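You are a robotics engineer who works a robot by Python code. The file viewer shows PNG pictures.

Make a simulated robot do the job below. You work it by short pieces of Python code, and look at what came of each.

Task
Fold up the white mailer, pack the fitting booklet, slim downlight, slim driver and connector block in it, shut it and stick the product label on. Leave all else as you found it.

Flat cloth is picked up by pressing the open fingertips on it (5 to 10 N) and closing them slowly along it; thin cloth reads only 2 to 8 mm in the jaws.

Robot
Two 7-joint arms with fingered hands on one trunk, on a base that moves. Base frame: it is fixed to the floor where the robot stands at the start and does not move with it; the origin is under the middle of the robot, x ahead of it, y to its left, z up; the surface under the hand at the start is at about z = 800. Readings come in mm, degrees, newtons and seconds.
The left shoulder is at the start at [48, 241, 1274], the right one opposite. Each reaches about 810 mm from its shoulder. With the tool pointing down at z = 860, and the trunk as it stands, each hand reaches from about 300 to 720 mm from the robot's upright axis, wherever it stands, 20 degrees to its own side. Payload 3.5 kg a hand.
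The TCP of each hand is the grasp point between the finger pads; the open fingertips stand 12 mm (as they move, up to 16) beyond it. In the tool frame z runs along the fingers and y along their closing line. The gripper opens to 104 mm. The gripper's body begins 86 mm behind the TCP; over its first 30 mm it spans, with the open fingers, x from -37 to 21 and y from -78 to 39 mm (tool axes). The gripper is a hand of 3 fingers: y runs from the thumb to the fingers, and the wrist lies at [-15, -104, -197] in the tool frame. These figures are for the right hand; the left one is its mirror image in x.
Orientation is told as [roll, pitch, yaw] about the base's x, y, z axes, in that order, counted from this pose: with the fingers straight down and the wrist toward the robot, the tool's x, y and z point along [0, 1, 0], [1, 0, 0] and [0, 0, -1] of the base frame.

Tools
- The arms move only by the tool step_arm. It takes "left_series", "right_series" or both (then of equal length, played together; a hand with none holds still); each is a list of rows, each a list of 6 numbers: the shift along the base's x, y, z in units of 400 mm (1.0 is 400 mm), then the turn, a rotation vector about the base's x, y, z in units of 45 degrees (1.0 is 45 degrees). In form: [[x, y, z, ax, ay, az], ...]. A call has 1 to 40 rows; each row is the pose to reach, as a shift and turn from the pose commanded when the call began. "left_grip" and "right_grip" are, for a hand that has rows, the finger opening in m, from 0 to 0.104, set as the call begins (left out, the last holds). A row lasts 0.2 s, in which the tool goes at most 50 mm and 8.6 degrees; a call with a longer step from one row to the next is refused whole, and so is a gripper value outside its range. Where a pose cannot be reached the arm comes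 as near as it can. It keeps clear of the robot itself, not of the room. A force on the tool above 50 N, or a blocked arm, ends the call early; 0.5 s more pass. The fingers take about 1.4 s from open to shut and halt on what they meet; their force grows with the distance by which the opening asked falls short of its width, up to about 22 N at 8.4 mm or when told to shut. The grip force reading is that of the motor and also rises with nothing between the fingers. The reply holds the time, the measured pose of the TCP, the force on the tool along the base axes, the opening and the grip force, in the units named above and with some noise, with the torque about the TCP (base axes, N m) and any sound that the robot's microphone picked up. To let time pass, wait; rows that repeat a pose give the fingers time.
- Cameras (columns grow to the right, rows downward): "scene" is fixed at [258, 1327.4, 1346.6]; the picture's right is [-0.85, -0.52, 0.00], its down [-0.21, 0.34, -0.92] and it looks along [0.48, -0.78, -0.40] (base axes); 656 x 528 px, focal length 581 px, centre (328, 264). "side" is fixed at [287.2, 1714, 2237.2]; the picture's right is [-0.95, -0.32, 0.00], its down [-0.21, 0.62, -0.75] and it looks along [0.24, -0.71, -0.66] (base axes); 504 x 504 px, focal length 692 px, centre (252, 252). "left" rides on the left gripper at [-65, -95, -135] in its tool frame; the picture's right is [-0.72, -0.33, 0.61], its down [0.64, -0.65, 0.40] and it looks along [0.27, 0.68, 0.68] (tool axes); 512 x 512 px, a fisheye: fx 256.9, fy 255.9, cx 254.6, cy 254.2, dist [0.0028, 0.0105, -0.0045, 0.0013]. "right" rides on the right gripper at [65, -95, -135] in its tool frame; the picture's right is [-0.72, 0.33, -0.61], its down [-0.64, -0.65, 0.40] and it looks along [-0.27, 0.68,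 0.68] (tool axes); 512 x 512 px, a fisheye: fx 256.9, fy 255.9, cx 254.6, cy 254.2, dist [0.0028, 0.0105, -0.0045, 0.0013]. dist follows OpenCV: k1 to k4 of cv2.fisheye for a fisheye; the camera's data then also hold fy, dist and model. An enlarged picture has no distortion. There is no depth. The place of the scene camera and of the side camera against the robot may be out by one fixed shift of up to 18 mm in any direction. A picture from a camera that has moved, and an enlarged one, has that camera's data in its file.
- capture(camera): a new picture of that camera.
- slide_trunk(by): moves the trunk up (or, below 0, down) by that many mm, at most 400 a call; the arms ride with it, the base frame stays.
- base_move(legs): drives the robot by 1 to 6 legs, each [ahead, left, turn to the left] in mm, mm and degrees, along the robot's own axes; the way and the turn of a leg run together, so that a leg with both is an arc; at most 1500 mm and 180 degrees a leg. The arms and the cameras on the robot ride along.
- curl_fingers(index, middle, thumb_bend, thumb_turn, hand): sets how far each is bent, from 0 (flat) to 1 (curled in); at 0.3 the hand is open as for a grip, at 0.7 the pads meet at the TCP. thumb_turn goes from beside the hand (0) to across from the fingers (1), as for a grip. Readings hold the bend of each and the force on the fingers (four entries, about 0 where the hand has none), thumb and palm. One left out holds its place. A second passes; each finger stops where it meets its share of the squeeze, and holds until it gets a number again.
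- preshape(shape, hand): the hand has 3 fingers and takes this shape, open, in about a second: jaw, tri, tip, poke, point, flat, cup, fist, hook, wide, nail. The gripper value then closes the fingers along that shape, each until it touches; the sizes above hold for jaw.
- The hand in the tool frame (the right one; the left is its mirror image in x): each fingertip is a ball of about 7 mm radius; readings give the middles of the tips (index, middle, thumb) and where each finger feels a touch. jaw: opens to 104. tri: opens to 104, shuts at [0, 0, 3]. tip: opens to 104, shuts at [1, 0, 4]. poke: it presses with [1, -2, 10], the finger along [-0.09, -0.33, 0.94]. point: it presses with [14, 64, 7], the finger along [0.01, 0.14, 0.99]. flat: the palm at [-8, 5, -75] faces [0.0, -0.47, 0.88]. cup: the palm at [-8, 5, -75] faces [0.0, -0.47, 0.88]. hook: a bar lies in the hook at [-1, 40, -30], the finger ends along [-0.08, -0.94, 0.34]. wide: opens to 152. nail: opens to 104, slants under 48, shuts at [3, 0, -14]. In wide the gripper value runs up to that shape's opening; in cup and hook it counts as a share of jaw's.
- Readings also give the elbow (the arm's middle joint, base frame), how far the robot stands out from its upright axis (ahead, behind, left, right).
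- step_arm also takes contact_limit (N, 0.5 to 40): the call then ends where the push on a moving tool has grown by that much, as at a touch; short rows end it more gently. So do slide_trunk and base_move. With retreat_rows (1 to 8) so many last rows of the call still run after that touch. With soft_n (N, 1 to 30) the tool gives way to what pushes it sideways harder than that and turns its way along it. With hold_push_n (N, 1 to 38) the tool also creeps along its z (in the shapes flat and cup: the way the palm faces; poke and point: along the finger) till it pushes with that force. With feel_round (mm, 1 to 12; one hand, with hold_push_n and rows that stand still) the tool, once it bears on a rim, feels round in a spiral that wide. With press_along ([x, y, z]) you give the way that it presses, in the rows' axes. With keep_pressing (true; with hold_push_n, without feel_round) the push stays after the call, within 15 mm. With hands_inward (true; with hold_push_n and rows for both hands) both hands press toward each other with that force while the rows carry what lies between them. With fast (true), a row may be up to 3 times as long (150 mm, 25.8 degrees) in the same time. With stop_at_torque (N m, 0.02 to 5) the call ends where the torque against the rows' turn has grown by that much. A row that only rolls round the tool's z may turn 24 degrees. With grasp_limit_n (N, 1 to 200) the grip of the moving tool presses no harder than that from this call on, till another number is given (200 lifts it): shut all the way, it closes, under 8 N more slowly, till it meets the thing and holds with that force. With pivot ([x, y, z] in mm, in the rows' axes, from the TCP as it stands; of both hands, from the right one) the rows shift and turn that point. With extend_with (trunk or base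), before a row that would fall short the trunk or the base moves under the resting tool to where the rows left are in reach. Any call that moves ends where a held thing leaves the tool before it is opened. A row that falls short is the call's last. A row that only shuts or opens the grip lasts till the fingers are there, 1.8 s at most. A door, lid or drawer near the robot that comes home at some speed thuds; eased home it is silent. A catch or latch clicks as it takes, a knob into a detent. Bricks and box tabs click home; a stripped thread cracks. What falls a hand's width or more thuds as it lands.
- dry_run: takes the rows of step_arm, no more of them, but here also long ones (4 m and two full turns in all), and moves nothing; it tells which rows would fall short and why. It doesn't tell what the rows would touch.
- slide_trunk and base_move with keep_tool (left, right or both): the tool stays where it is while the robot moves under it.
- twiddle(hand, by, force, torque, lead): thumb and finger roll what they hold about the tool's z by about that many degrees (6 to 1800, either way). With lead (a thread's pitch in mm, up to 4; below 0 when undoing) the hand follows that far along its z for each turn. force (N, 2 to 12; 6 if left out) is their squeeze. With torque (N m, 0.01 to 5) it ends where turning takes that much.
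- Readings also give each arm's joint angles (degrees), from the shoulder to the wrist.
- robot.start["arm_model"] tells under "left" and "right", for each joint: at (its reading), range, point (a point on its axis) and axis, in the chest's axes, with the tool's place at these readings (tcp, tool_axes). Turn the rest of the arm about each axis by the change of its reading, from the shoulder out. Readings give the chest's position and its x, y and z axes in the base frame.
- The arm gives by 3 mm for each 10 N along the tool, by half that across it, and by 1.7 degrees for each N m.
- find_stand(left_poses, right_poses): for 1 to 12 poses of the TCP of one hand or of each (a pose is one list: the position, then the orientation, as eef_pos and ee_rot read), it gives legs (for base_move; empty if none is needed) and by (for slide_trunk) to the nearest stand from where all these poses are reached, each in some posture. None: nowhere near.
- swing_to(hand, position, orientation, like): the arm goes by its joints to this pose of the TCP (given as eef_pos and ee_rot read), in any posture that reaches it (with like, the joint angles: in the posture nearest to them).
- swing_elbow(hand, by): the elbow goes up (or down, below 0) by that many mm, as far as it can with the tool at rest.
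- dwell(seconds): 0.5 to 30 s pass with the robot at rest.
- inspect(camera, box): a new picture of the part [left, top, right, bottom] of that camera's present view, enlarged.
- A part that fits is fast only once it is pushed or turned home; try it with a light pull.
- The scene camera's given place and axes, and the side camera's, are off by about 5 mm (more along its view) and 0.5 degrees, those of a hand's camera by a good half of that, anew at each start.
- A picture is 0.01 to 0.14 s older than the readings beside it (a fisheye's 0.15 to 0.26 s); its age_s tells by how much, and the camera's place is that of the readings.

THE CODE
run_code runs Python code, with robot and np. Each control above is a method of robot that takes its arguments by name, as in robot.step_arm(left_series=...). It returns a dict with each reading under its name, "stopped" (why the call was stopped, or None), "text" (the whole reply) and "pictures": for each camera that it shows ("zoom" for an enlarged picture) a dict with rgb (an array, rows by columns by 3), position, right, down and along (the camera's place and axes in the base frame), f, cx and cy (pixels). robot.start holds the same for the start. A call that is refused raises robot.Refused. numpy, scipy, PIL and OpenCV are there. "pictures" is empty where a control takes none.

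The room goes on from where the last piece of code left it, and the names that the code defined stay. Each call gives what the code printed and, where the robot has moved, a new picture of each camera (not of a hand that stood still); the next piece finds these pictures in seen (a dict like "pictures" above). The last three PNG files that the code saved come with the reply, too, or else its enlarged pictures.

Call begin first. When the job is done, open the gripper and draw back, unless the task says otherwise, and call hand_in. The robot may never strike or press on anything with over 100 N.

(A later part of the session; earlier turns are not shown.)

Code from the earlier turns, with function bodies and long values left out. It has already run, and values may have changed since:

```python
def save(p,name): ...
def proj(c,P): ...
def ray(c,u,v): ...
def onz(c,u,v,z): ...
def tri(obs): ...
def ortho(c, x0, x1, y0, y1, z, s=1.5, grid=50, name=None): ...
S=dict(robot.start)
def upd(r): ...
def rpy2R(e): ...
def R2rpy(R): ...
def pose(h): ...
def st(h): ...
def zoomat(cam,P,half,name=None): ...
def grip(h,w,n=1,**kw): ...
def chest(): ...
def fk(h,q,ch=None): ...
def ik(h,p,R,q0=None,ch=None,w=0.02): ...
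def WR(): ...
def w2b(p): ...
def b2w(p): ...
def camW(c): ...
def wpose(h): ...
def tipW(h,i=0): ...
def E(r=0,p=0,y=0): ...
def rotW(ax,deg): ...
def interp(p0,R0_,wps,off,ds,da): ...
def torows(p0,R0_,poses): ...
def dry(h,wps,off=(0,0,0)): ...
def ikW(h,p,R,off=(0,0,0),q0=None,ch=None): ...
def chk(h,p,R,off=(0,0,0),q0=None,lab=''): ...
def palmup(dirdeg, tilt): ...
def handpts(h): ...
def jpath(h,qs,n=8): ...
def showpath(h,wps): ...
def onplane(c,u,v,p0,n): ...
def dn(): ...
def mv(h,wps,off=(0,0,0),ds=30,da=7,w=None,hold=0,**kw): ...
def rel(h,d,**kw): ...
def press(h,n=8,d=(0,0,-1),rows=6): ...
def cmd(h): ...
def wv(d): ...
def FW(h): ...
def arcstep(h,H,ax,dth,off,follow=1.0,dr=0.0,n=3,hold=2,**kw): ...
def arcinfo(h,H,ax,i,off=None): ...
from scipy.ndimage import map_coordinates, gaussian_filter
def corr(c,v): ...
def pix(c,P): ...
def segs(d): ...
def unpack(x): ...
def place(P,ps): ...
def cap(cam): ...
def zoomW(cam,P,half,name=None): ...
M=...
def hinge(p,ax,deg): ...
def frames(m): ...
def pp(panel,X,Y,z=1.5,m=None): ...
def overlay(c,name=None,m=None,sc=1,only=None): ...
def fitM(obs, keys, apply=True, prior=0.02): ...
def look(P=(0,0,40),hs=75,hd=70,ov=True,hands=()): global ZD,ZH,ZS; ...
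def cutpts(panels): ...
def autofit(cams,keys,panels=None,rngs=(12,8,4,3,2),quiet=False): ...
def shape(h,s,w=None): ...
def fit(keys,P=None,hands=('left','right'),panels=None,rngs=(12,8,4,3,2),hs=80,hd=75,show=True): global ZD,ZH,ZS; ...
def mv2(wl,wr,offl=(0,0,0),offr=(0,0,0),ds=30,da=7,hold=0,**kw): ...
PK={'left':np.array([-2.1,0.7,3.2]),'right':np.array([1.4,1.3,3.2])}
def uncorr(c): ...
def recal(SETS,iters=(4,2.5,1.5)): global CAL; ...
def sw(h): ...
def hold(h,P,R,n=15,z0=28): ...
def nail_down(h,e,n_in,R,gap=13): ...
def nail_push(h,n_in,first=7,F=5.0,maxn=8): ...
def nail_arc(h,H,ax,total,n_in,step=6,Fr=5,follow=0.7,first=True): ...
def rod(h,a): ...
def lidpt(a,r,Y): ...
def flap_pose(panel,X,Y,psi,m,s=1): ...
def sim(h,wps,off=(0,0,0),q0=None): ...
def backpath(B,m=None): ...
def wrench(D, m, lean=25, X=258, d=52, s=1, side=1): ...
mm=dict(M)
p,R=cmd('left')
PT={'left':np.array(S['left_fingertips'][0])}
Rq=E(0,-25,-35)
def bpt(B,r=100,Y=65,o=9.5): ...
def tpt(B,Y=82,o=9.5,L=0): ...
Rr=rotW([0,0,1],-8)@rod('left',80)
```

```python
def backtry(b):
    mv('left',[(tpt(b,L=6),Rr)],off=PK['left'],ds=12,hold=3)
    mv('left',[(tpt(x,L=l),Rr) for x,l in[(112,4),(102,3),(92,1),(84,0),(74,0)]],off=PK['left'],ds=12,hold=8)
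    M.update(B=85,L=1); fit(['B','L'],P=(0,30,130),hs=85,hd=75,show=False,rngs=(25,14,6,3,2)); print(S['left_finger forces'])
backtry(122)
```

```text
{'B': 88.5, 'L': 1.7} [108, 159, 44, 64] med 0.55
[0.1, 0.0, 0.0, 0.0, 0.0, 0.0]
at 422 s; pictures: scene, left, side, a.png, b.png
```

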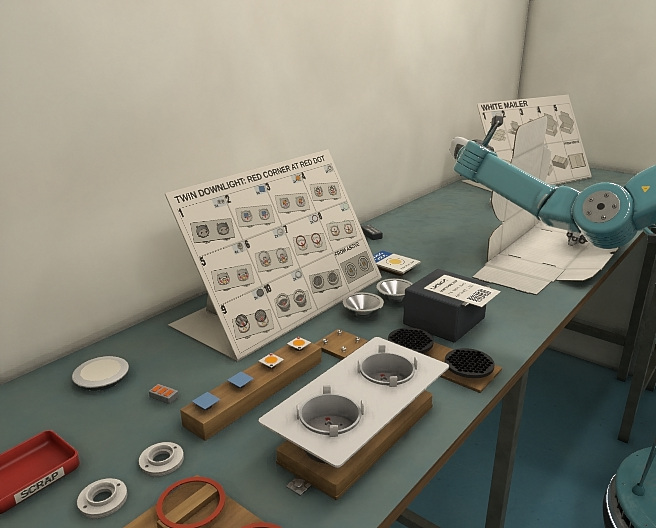

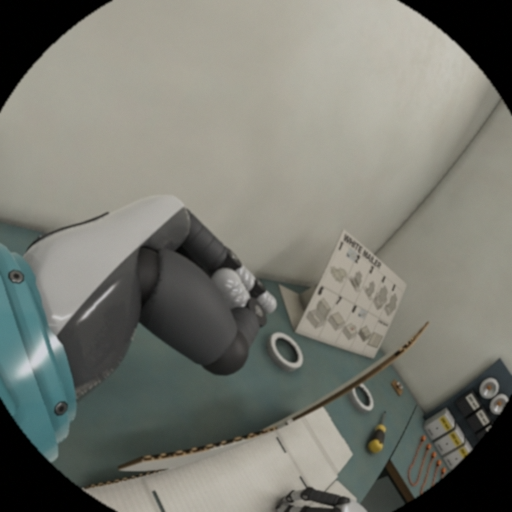

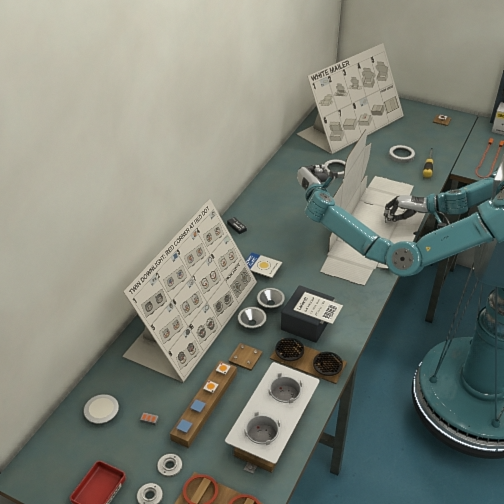

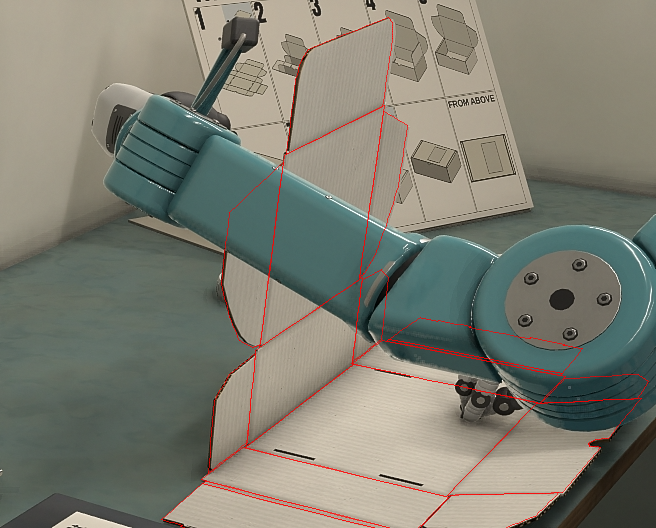

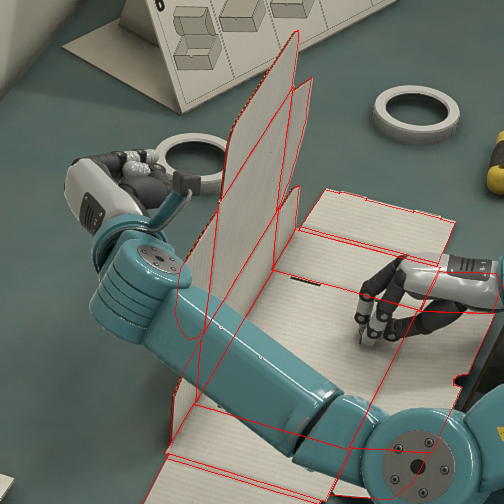

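```python
p,R=cmd('left'); mv('left',[(p+[-5,125,10],R),([-40,230,210],E(-30,0,-20)),([-130,190,160],E(0,0,-20))]); sw('left')
rel('right',[0,0,30]); t=pp('floor',14,-25)
mv('right',[([t[0]-20,t[1],60],E(0,-10,40))]); hold('right',t,E(0,0,68),22,z0=24)
def fpt(F,r=64,Y=50,o=9.5): return pp('F',-75.8-r,Y,1.5-o,dict(M,F=F))
q=[40,15,-60,110,40,-100,-100]
sim('left',[([-232,45,40],palmup(0,48)),([-215,45,11],palmup(0,48))]+[(fpt(f),palmup(0,48)) for f in(17,50,90,126)],PK['left'],q)
fit([],P=(-60,0,60),hs=75,hd=70,show=False)
```

```text
left [-132.2, 190.8, 160.6] rpy [0.1, -0.4, -19.7] F [-0.3, -0.1, 0.7] w 0.0 tips [[-133.5, 187.8, 157.6], [-133.8, 200.2, 207.8], [-136.4, 186.2, 201.2]] ff [0.0, 0.1, 0.0, 0.0] q [52, 57, -47, 140, 48, -84, 48] elb [-334.0, 480.0, 274.0]
STOP: stopped in row 5 (right hand): the force on the tool changed by as much as was asked; the commanded pose now l
right [-41.1, -27.3, 12.7] rpy [-0.7, -0.5, 68.0] F [-2.2, -0.2, 20.7] w 0.0 tips [[-48.0, -27.5, 10.3], [-29.7, -28.0, 10.7], [-38.6, -26.3, 13.6]] ff [0.0, 0.0, 0.0, 0.0] q [60, 25, -68, 87, 65, -54, -16] elb [-249.0, -347.0, 221.0]
[-232   45   40] [  0.  48. 180.] err 0.0 0.0 q [  48.   15.  -82.  129.   35. -114.  -84.] elb [-282.  292.  164.] wr [-311.   28.  252.]
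[-215   45   11] [  0.  48. 180.] err 0.0 0.0 q [  48.   17.  -83.  123.   32. -107.  -87.] elb [-285.  301.  164.] wr [-294.   28.  223.]
[-198.   42.   11.] [  0.  48. 180.] err 0.0 0.0 q [  49.   17.  -81.  120.   34. -106.  -89.] elb [-279.  299.  168.] wr [-277.   25.  223.]
[-183.   42.   44.] [  0.  48. 180.] err 0.0 0.0 q [  52.   16.  -77.  122.   39. -110.  -90.] elb [-265.  295.  181.] wr [-261.   25.  257.]
[-144.   43.   66.] [  0.  48. 180.] err 0.0 0.0 q [  57.   15.  -73.  117.   43. -109.  -95.] elb [-249.  293.  198.] wr [-223.   26.  278.]
[-104.   44.   59.] [  0.  48. 180.] err 0.0 0.0 q [  59.   15.  -72.  109.   44. -105. -101.] elb [-242.  293.  207.] wr [-183.   27.  271.]
at 434 s; pictures: scene, right, left, side, a.png, b.png
```

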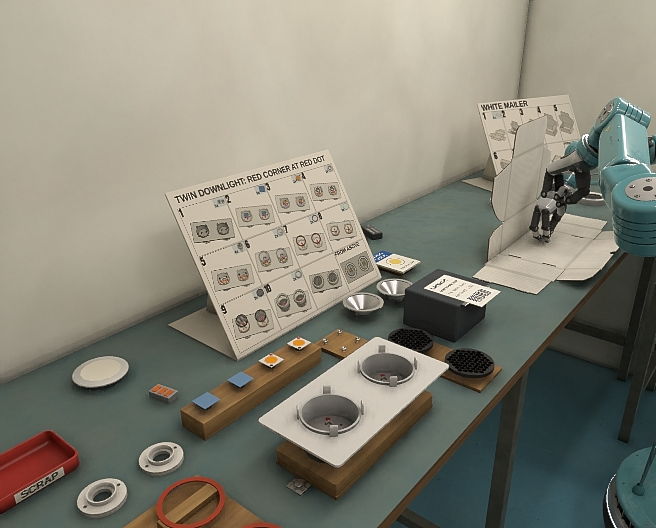

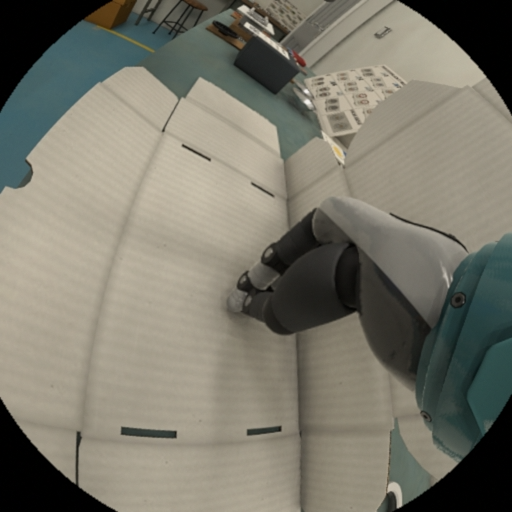

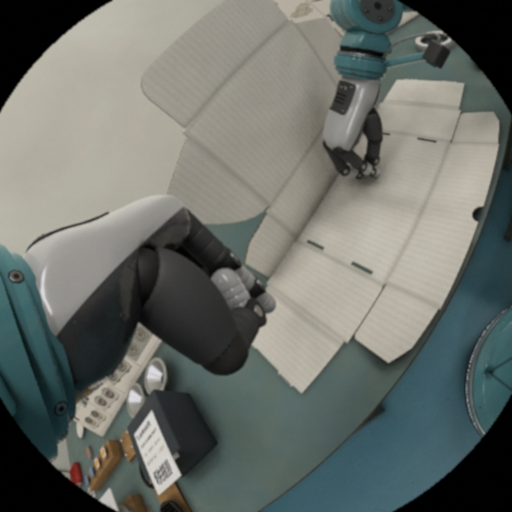

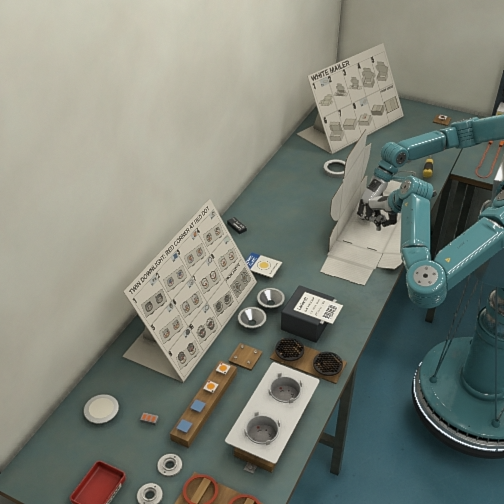

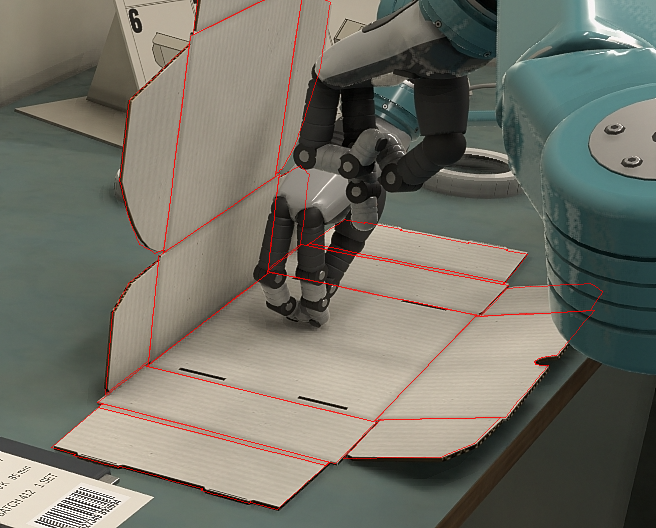

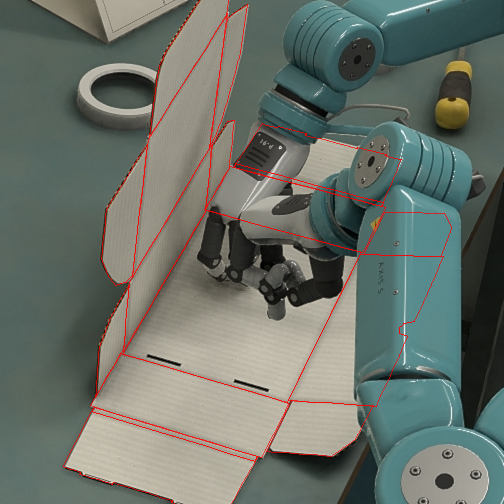

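```python
Rf=palmup(-22,46)
q=chk('left',[-226,58,60],Rf,PK['left'],q0=[48,20,-70,120,35,-105,-70])
wp=jpath('left',[q],8); mv('left',wp,da=8); 
mv('left',[([-226,56,30],Rf),([-224,55,11.5],Rf)],off=PK['left'],ds=6,contact_limit=3); sw('left')
mv('left',[(fpt(17)+[0,0,0.8],Rf)],off=PK['left'],ds=3,contact_limit=5); sw('left')
Hf=pp('floor',-75.8,0); axf=frames(M)['floor'][:3,1]
for seq in[(25,35,45),(55,65,75),(85,95,105)]:
    mv('left',[(fpt(f),Rf) for f in seq],off=PK['left'],ds=6,hold=2); arcinfo('left',Hf,axf,0)
M['F']=102; fit(['F','x','y','yaw'],P=(-60,0,60),hs=75,hd=70,show=True)
```

```text
left err 0.0 0.0 q [  56.   24.  -82.  135.   46. -107. -102.] elbow [-262.  336.  201.] wrist [-298.   69.  275.]
left [-226.3, 53.8, 15.1] rpy [0.2, 45.9, 158.5] F [-0.1, 0.3, -0.2] w 0.0 tips [[-223.0, 56.0, 13.1], [-258.1, 57.5, 51.1], [-249.9, 69.3, 44.8]] ff [0.1, 0.0, 0.0, 0.0] q [72, 23, -105, 130, 47, -86, -91] elb [-220.0, 336.0, 258.0]
left [-201.8, 40.4, 15.1] rpy [0.5, 45.9, 158.5] F [-0.3, 0.9, -0.2] w 0.0 tips [[-200.0, 41.6, 12.6], [-233.5, 44.3, 51.1], [-225.4, 56.1, 44.8]] ff [1.0, 0.0, 0.1, 0.0] q [74, 21, -103, 124, 50, -84, -94] elb [-215.0, 330.0, 262.0]
tip [-189.    42.8   38.6] r 66.0 elev 34 Fr -0.1 Ft -3.6 Fa 0.4 ff [4.1, 0.0, 0.0, 0.1, 0.0, 0.1]
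tip [-162.4   43.4   61.9] r 66.6 elev 65 Fr -1.6 Ft -3.8 Fa -0.4 ff [3.8, 0.0, 0.1, 0.1, 0.0, 0.0]
tip [-128.9   42.7   69.3] r 68.0 elev 85 Fr 0.2 Ft -2.6 Fa 0.1 ff [2.6, 0.0, 0.0, 0.0, 0.1, 0.0]
{'F': 100.5, 'x': -57.0, 'y': -5.1, 'yaw': 1.4} [125, 147, 87, 70] med 0.51
at 450 s; pictures: scene, left, side, a.png, b.png, c.png
```

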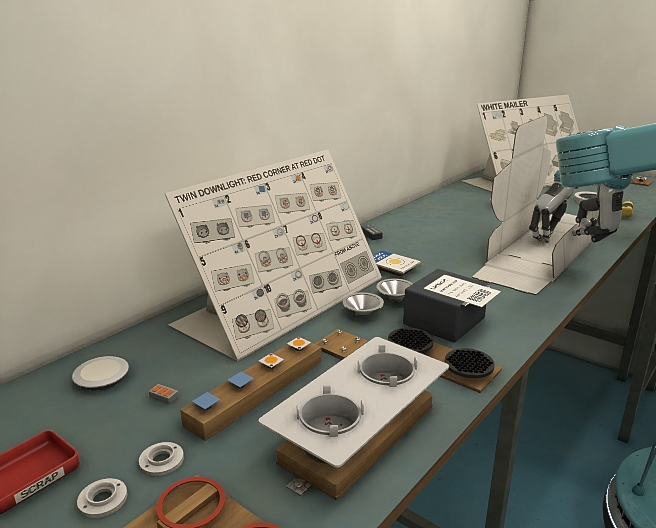

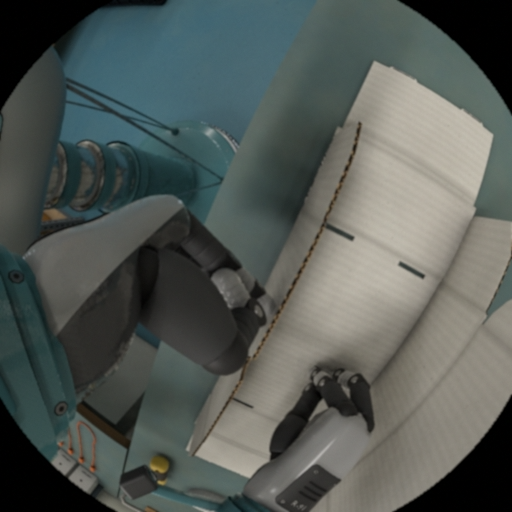

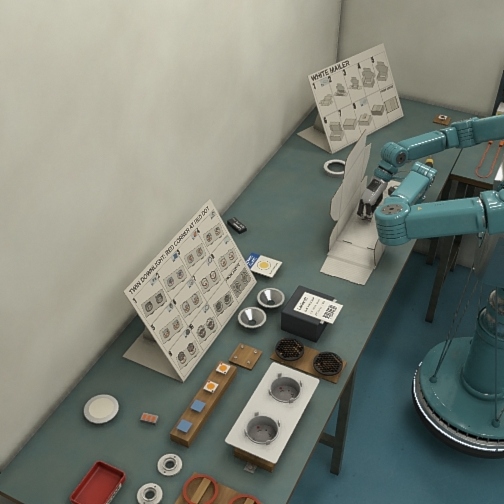

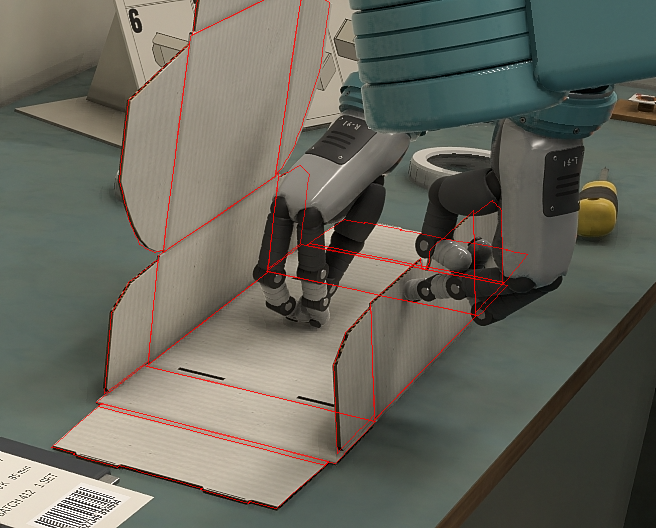

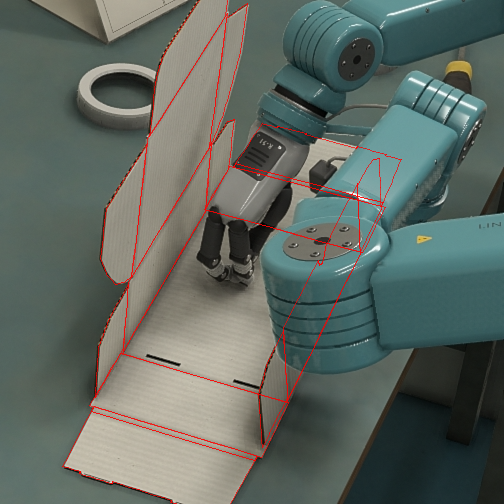

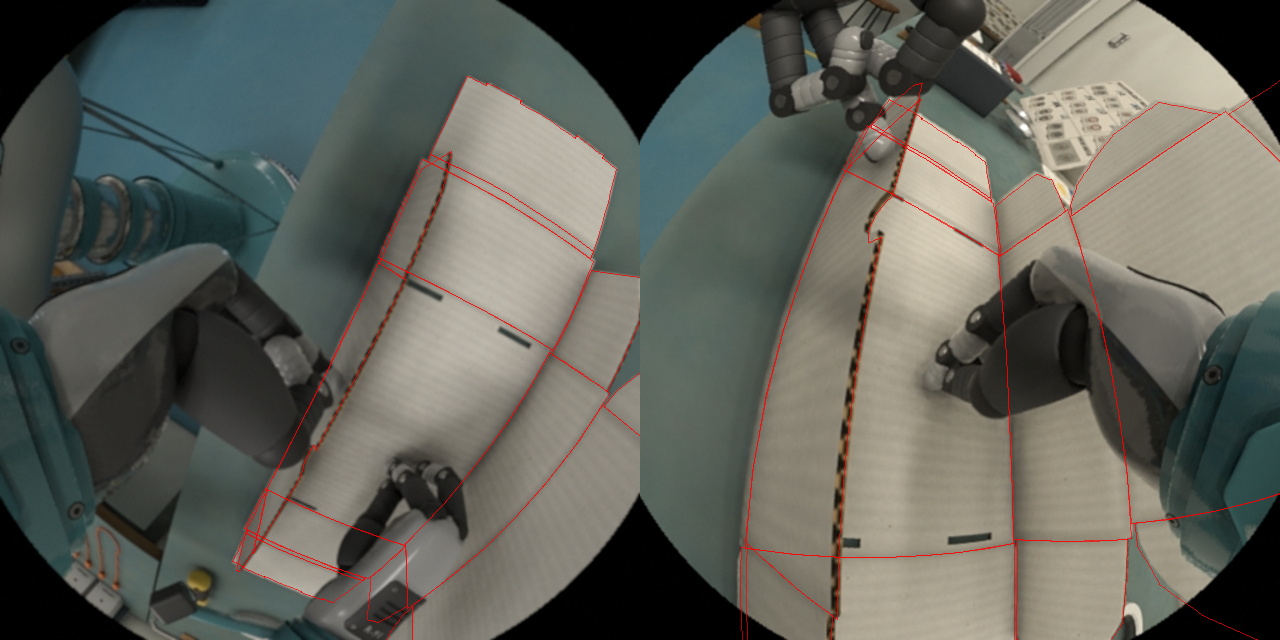

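```python
def fronttry(f):
    mv('left',[(fpt(x,r=62),Rf) for x in(105,115,f-5,f)],off=PK['left'],ds=6,hold=3); arcinfo('left',Hf,axf,0)
    M['F']=f-4; fit(['F'],P=(-60,0,60),hs=75,hd=70,show=False,panels=['F','eFL','eFR'])
    mv('left',[(fpt(x,r=62),Rf) for x in(115,100,85,70)],off=PK['left'],ds=8,hold=6)
    M['F']=86; fit(['F'],P=(-60,0,60),hs=75,hd=70,show=False,panels=['F','eFL','eFR'])
fronttry(127)
```

```text
tip [-106.5   44.6   61.3] r 66.0 elev 65 Fr -0.2 Ft -3.8 Fa 1.1 ff [4.1, 0.0, 0.0, 0.1, 0.0, 0.0]
{'F': 122.1} [36, 22, 48, 22] med 0.45
{'F': 89.2} [2, 1, 2, 0] med 0.49
at 456 s; pictures: scene, left, side, a.png, b.png
```

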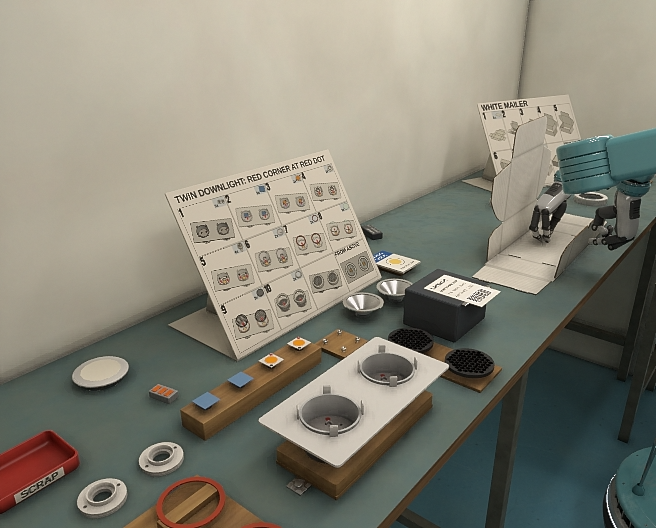

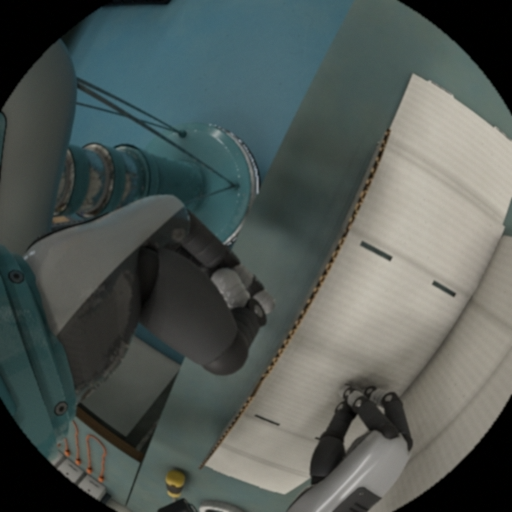

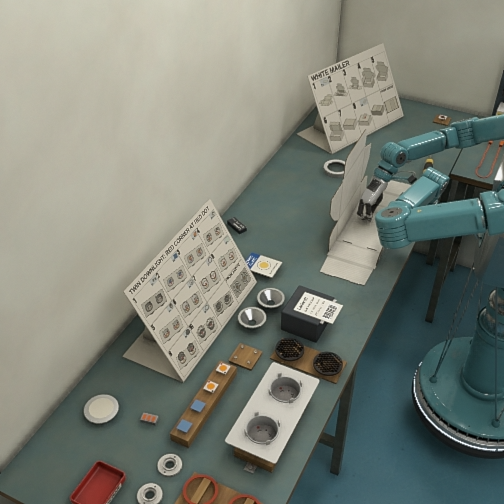

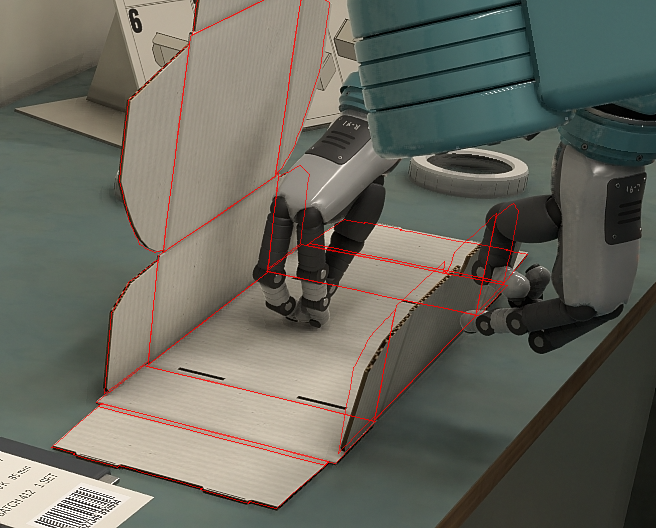

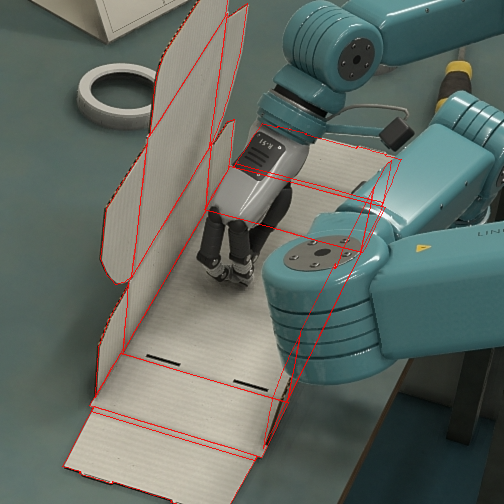

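```python
def brown(c):
    if 'br' not in c:
        a=c['rgb'].astype(float); r,g,b=a[...,0],a[...,1],a[...,2]
        v=np.clip((r-b)/(r+b+25)-0.10,0,0.2)*5*(r<150)*(r>=g)+0.6*((r<62)&(r>=g)&(r>b+3))
        c['br']=gaussian_filter(np.clip(v,0,1),1.2)
    return c['br']
def edgescore(m,cams,cp):
    f=frames(m); P=np.array([(f[k]@[*p,1.5,1])[:3] for k,p,n,t in cp]); s=0
    for c in cams:
        uv=pix(c,P); s+=map_coordinates(brown(c),uv[:,::-1].T,order=1,mode='constant').sum()
    return s
def scan(key,lo,hi,panels,cams=None,step=1.0):
    cams=cams or [ZS,ZD]+list(ZH.values()); cp=cutpts(panels); A=np.arange(lo,hi+.01,step)
    sc=np.array([edgescore(dict(M,**{key:a}),cams,cp) for a in A]); j=sc.argmax(); M[key]=float(A[j]); print(key,A[j],'score',sc[j].round(1),'median',np.median(sc).round(1)); return A[j]
def draw(show=False):
    overlay(ZS,'a.png'); overlay(ZD,'b.png')
    if show and ZH: save(np.hstack([np.array(overlay(ZH[h],sc=1.25)) for h in ZH]),'c.png')
FP=['F','eFL','eFR']
scan('F',50,100,FP)
mv('left',[(fpt(x,r=62),Rf) for x in(60,50)],off=PK['left'],ds=8,hold=6)
fit([],P=(-60,0,60),hs=75,hd=70,show=False); scan('F',50,100,FP); draw()
```

```text
F 82.0 score 87.1 median 17.0
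F 82.0 score 87.7 median 20.3
at 458 s; pictures: scene, left, side, a.png, b.png
```

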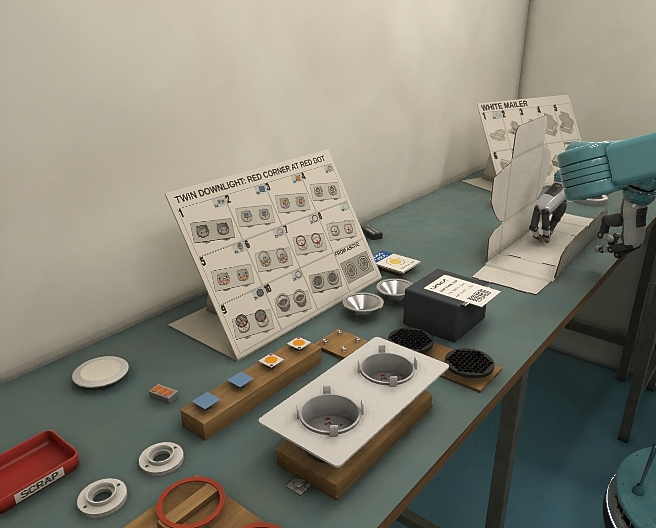

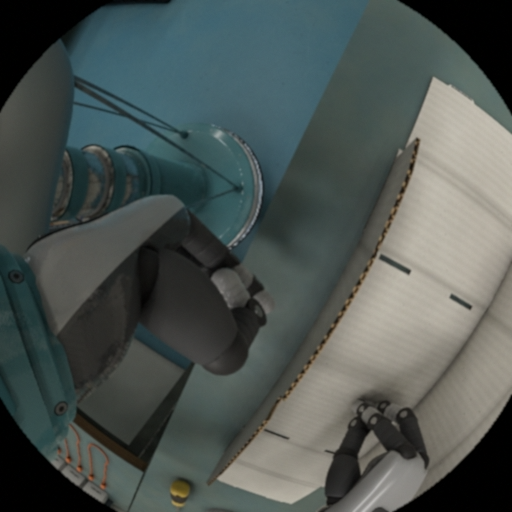

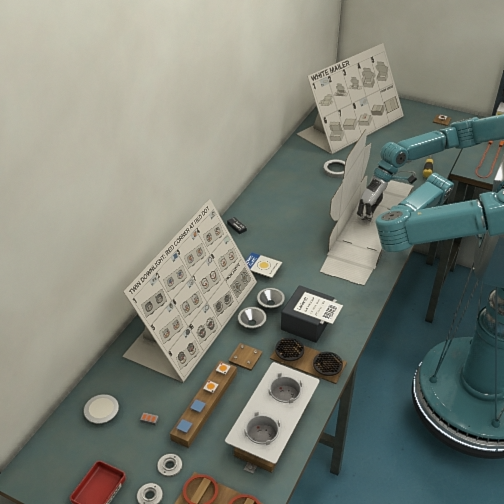

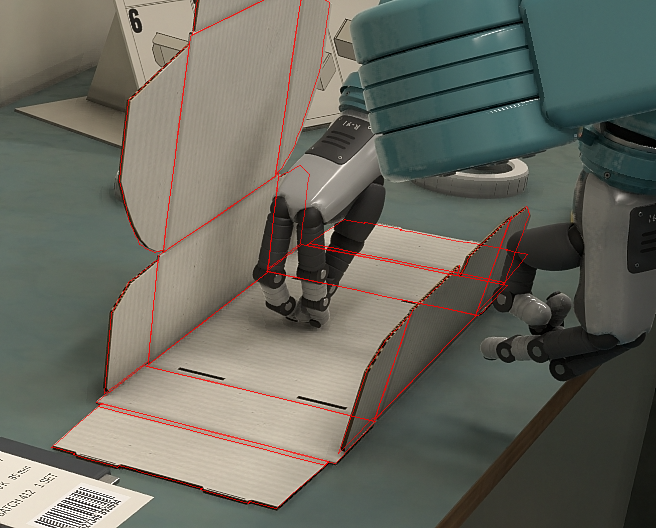

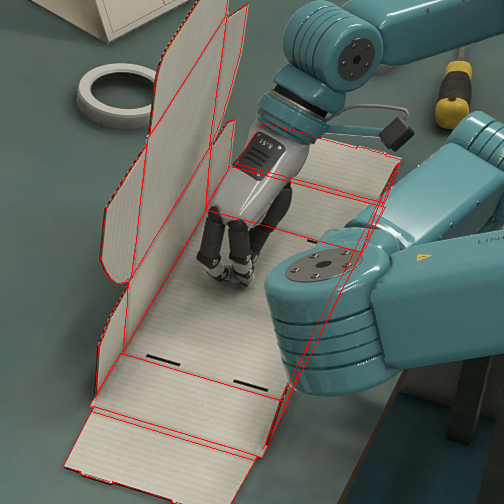

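```python
def fronttry(f):
    mv('left',[(fpt(x,r=62),Rf) for x in(65,80,92,105,115,f-5,f)],off=PK['left'],ds=8,hold=6); arcinfo('left',Hf,axf,0)
    fit([],P=(-60,0,60),hs=75,hd=70,show=False); scan('F',110,140,FP)
    mv('left',[(fpt(x,r=62),Rf) for x in(115,100,85,70)],off=PK['left'],ds=8,hold=6)
    fit([],P=(-60,0,60),hs=75,hd=70,show=False); scan('F',70,105,FP,step=.5); draw()
fronttry(133)
```

```text
tip [-99.3  44.1  59. ] r 67.4 elev 59 Fr 0.9 Ft -3.8 Fa -0.4 ff [3.4, 0.1, 0.0, 0.0, 0.0, 0.0]
F 130.0 score 32.4 median 13.1
F 93.5 score 70.6 median 14.0
at 466 s; pictures: scene, left, side, a.png, b.png
```

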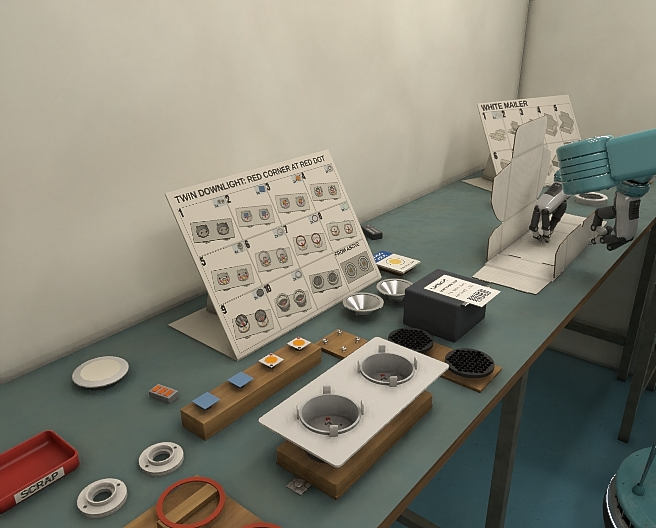

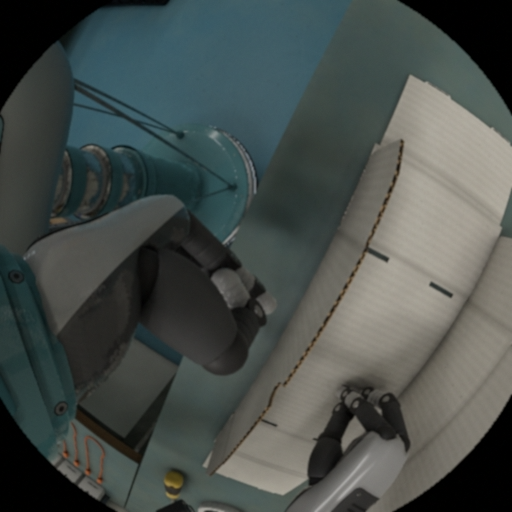

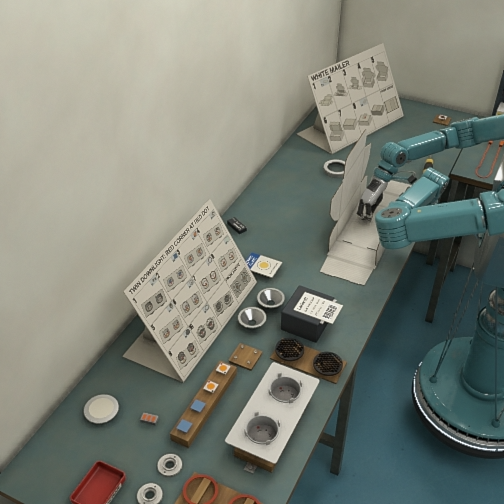

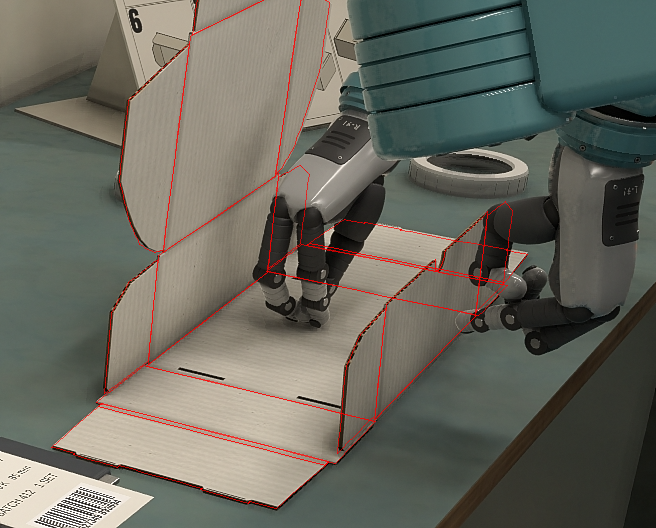

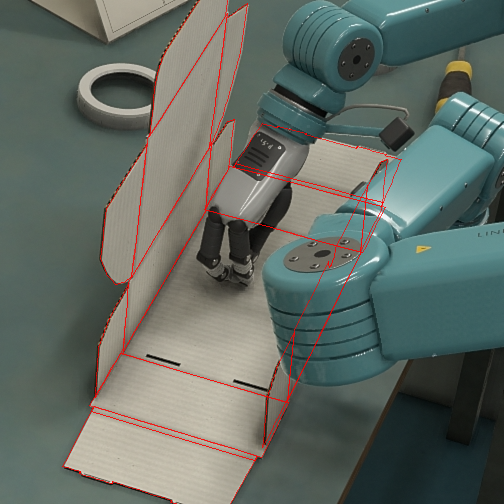

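```python
p,R=cmd('left'); mv('left',[(p+[-15,25,60],R)])
Rv=E(0,0,-45)
q=chk('left',[-150,90,135],Rv,PK['left']); mv('left',jpath('left',[q],8),da=8)
def fin(F,r=66,Y=70): return pp('F',-75.8-r,Y,1.5+9,dict(M,F=F))
Rv=E(0,0,-80)
mv('left',[(fin(108)+[0,0,70],Rv)],off=PK['left']); mv('left',[(fin(108),Rv)],off=PK['left'],ds=8,contact_limit=3); sw('left')
def frontback(f):
    mv('left',[(fin(x),Rv) for x in(95,85,f)],off=PK['left'],ds=5,hold=3)
    fit([],P=(-60,0,60),hs=75,hd=70,show=False); scan('F',60,100,FP)
    mv('left',[(fin(x),Rv) for x in(90,106)],off=PK['left'],ds=6,hold=6)
    fit([],P=(-60,0,60),hs=75,hd=70,show=False); scan('F',70,105,FP,step=.5); draw()
frontback(77)
```

```text
left err 0.0 0.0 q [ 40.  30. -37. 134.  44. -94.  18.] elbow [-318.  378.  173.] wrist [-212.  177.  335.]
left [-103.5, 62.5, 64.8] rpy [0.1, 0.2, -80.0] F [-0.1, -0.1, 0.0] w 0.0 tips [[-107.0, 61.8, 62.5], [-96.1, 68.0, 112.0], [-109.5, 63.5, 105.4]] ff [0.1, 0.0, 0.1, 0.1] q [56, 34, -59, 105, 72, -67, -24] elb [-272.0, 392.0, 220.0]
F 79.0 score 74.3 median 23.2
F 82.5 score 69.2 median 7.9
at 483 s; pictures: scene, left, side, a.png, b.png
```

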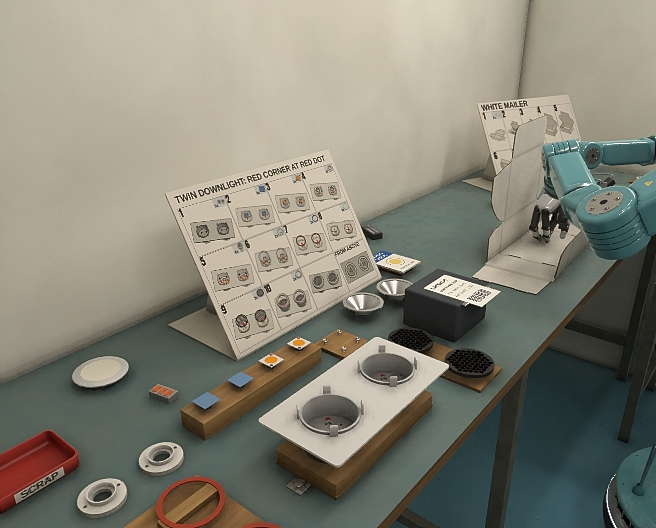

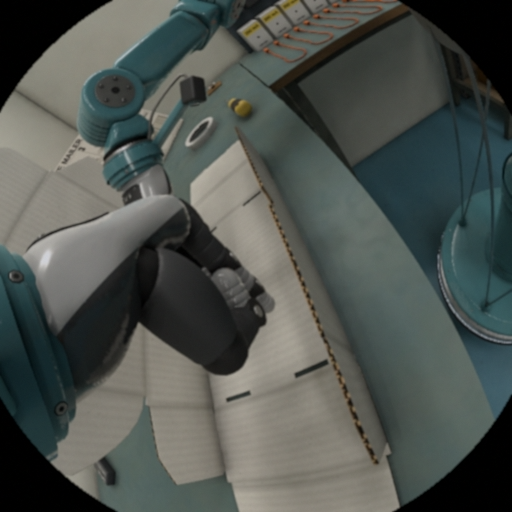

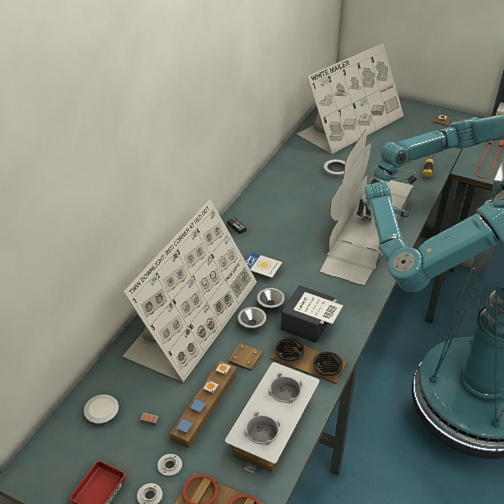

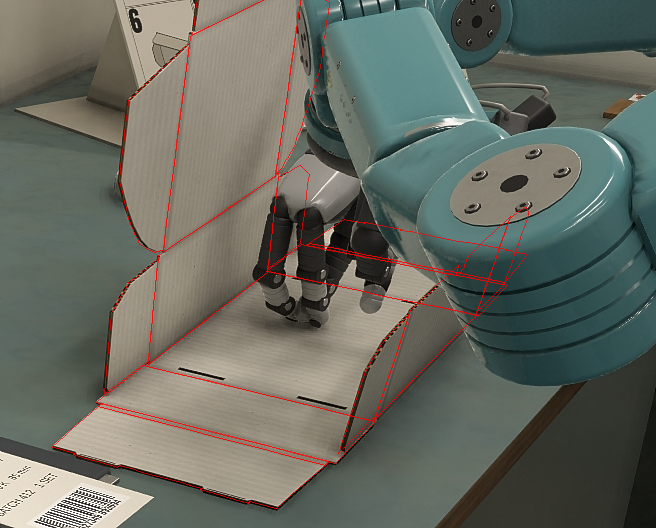

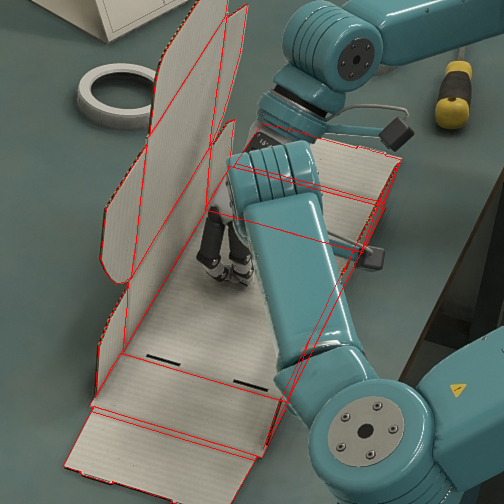

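```python
def fout(F,r=68,Y=70): return pp('F',-75.8-r,Y,1.5-9,dict(M,F=F))
mv('left',[(fin(106)+[0,0,40],Rv),(fout(72)+[0,0,40],Rv)],off=PK['left']); mv('left',[(fout(72),Rv)],off=PK['left'],ds=8,contact_limit=3)
mv('left',[(fout(x),Rv) for x in(82,91)],off=PK['left'],ds=4,hold=3)
mv('left',[(fout(72),Rv),(fout(72)+[0,40,50],Rv)],off=PK['left'],ds=10,hold=3)
fit([],P=(-60,0,60),hs=75,hd=70,show=False); scan('F',70,105,FP,step=.5); scan('B',75,100,['eBL','eBR'],step=.5); draw()
```

```text
F 89.0 score 55.6 median 4.3
B 88.5 score 26.8 median 8.0
at 490 s; pictures: scene, left, side, a.png, b.png
```

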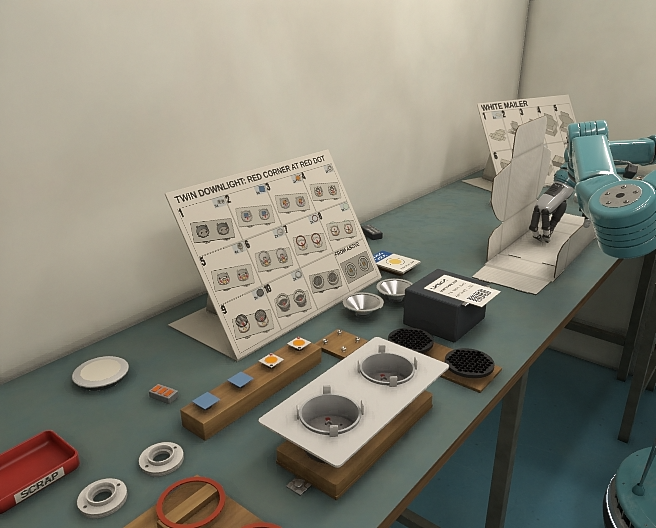

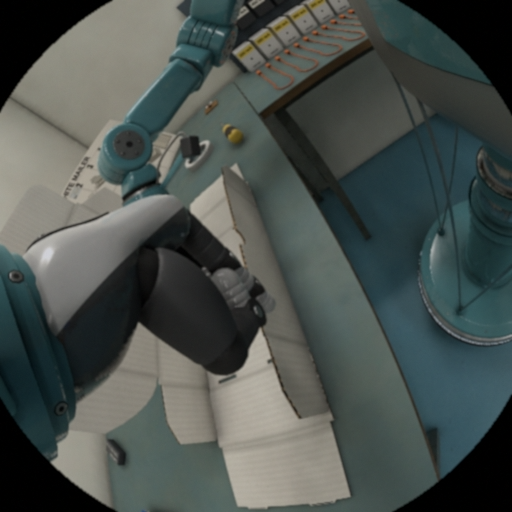

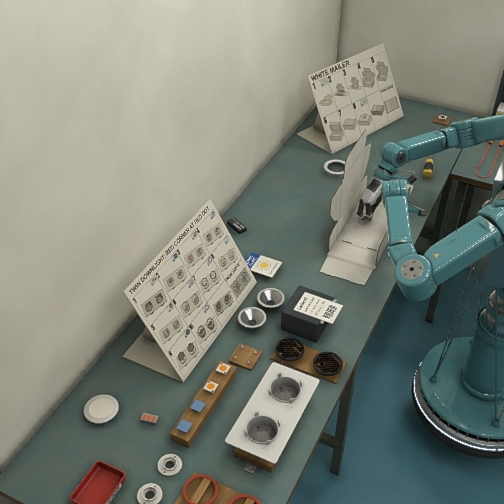

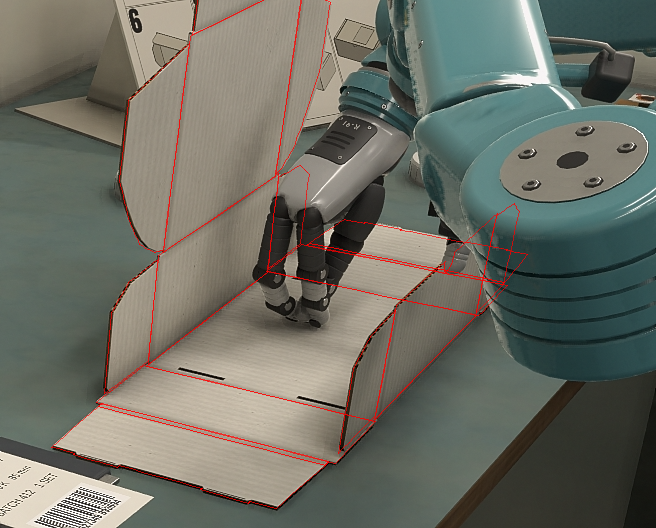

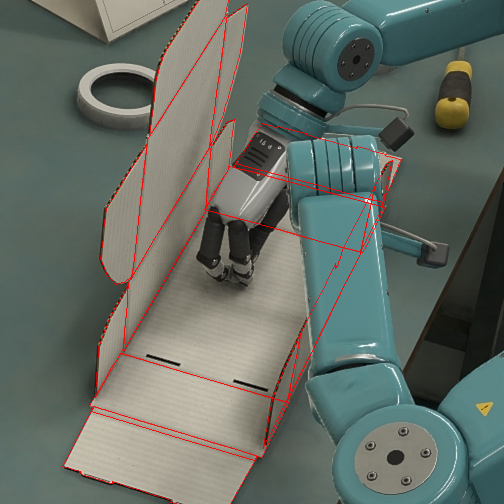

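```python
def earpt(ear,a,r=54,zc=30,o=9):
    g=-1 if ear[1]=='F' else 1; s=1 if ear[2]=='L' else -1
    return pp(ear,g*(75.8+zc),s*(114+r),1.5-o,dict(M,**{ear:a}))
def earR(ear,a):
    h='left' if ear[2]=='L' else 'right'; s=1 if h=='left' else -1
    yaw=np.interp(a,[0,60,130],[10,0,-22]) if ear[1]=='F' else np.interp(a,[0,60,130],[-14,-8,0])
    return rotW([0,0,1],s*yaw)@rod(h,58)
def earwps(ear,A,**k): return [(earpt(ear,a,**k),earR(ear,a)) for a in A]
def earfold(ear,amax,first=True):
    h='left' if ear[2]=='L' else 'right'
    A=[a for a in(0,15,30,45,60,75,90,105,118) if first or a>=90]+[amax]
    for i in range(0,len(A),4):
        mv(h,earwps(ear,A[i:i+4]),off=PK[h],ds=7,hold=1 if i+4<len(A) else 6); print(A[i:i+4][-1],FW(h).round(1),S[h+'_finger forces'],b2w(S[h+'_elbow']).round(0))
        if np.linalg.norm(FW(h))>9: print('high force'); return
    fit([],P=(-60,0,60),hs=75,hd=70,show=False); scan(ear,95,150,[ear])
    mv(h,earwps(ear,[110,90,68]),off=PK[h],ds=8,hold=5)
    fit([],P=(-60,0,60),hs=75,hd=70,show=False); scan(ear,60,115,[ear]); draw(True)
sim('left',earwps('eFL',[-12,60,130]),PK['left']); sim('left',earwps('eBL',[-12,60,130]),PK['left'])
w0=earwps('eFL',[-14])[0]
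mv('left',[(w0[0]+[-5,20,75],w0[1])],off=PK['left']); mv('left',[w0],off=PK['left'],ds=10,contact_limit=3); sw('left')
earfold('eFL',132)
```

```text
[-157.  157.   31.] [-58.   0.  10.] err 0.0 0.0 q [ 28.  70. -73. 122. 130.  20. -10.] elb [-426.  513.  269.] wr [-292.  316.  123.]
[-95. 143.  32.] [-58.   0.   0.] err 0.0 0.0 q [ 44.  62. -76. 107. 133.   1.  -8.] elb [-376.  493.  258.] wr [-200.  322.  124.]
[-88.  80.  32.] [-58.   0. -22.] err 0.0 0.0 q [ 52.  48. -76.  91. 133. -25. -15.] elb [-320.  447.  234.] wr [-119.  286.  124.]
[ 36. 162.  31.] [-58.   0. -14.] err 0.0 0.0 q [ 45.  28. -31.  55. 106. -56. -14.] elb [-296.  371.  186.] wr [-23. 361. 123.]
[-26. 144.  33.] [-58.   0.  -8.] err 0.0 0.0 q [ 28.  38. -31.  85.  98. -40.   4.] elb [-371.  415.  166.] wr [-105.  337.  124.]
[-30.  82.  33.] [-58.   0.   0.] err 0.0 0.0 q [ 22.  29. -29.  95.  67. -35.  30.] elb [-390.  375.  133.] wr [-135.  261.  124.]
left [-158.6, 159.6, 32.2] rpy [-58.1, -0.2, 10.1] F [1.0, 1.1, 1.8] w 0.0 tips [[-157.2, 156.3, 32.1], [-170.7, 202.6, 50.0], [-166.3, 190.2, 58.4]] ff [0.0, 0.0, 0.0, 0.1] q [-11, 50, -21, 122, 39, -16, 64] elb [-518.0, 465.0, 187.0]
45 [-2.9  3.   0.3] [3.1, 0.0, 0.0, 0.0, 0.1, 0.0] [-414.  491.  230.]
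105 [ 0.5  0.1 -0.1] [0.6, 0.0, 0.0, 0.1, 0.0, 0.0] [-267.  446.  322.]
132 [0.8 1.2 0.6] [1.0, 0.1, 0.0, 0.1, 0.0, 0.0] [-243.  422.  334.]
eFL 129.0 score 13.5 median 4.3
eFL 89.0 score 6.6 median 4.9
at 508 s; pictures: scene, left, side, a.png, b.png, c.png
```

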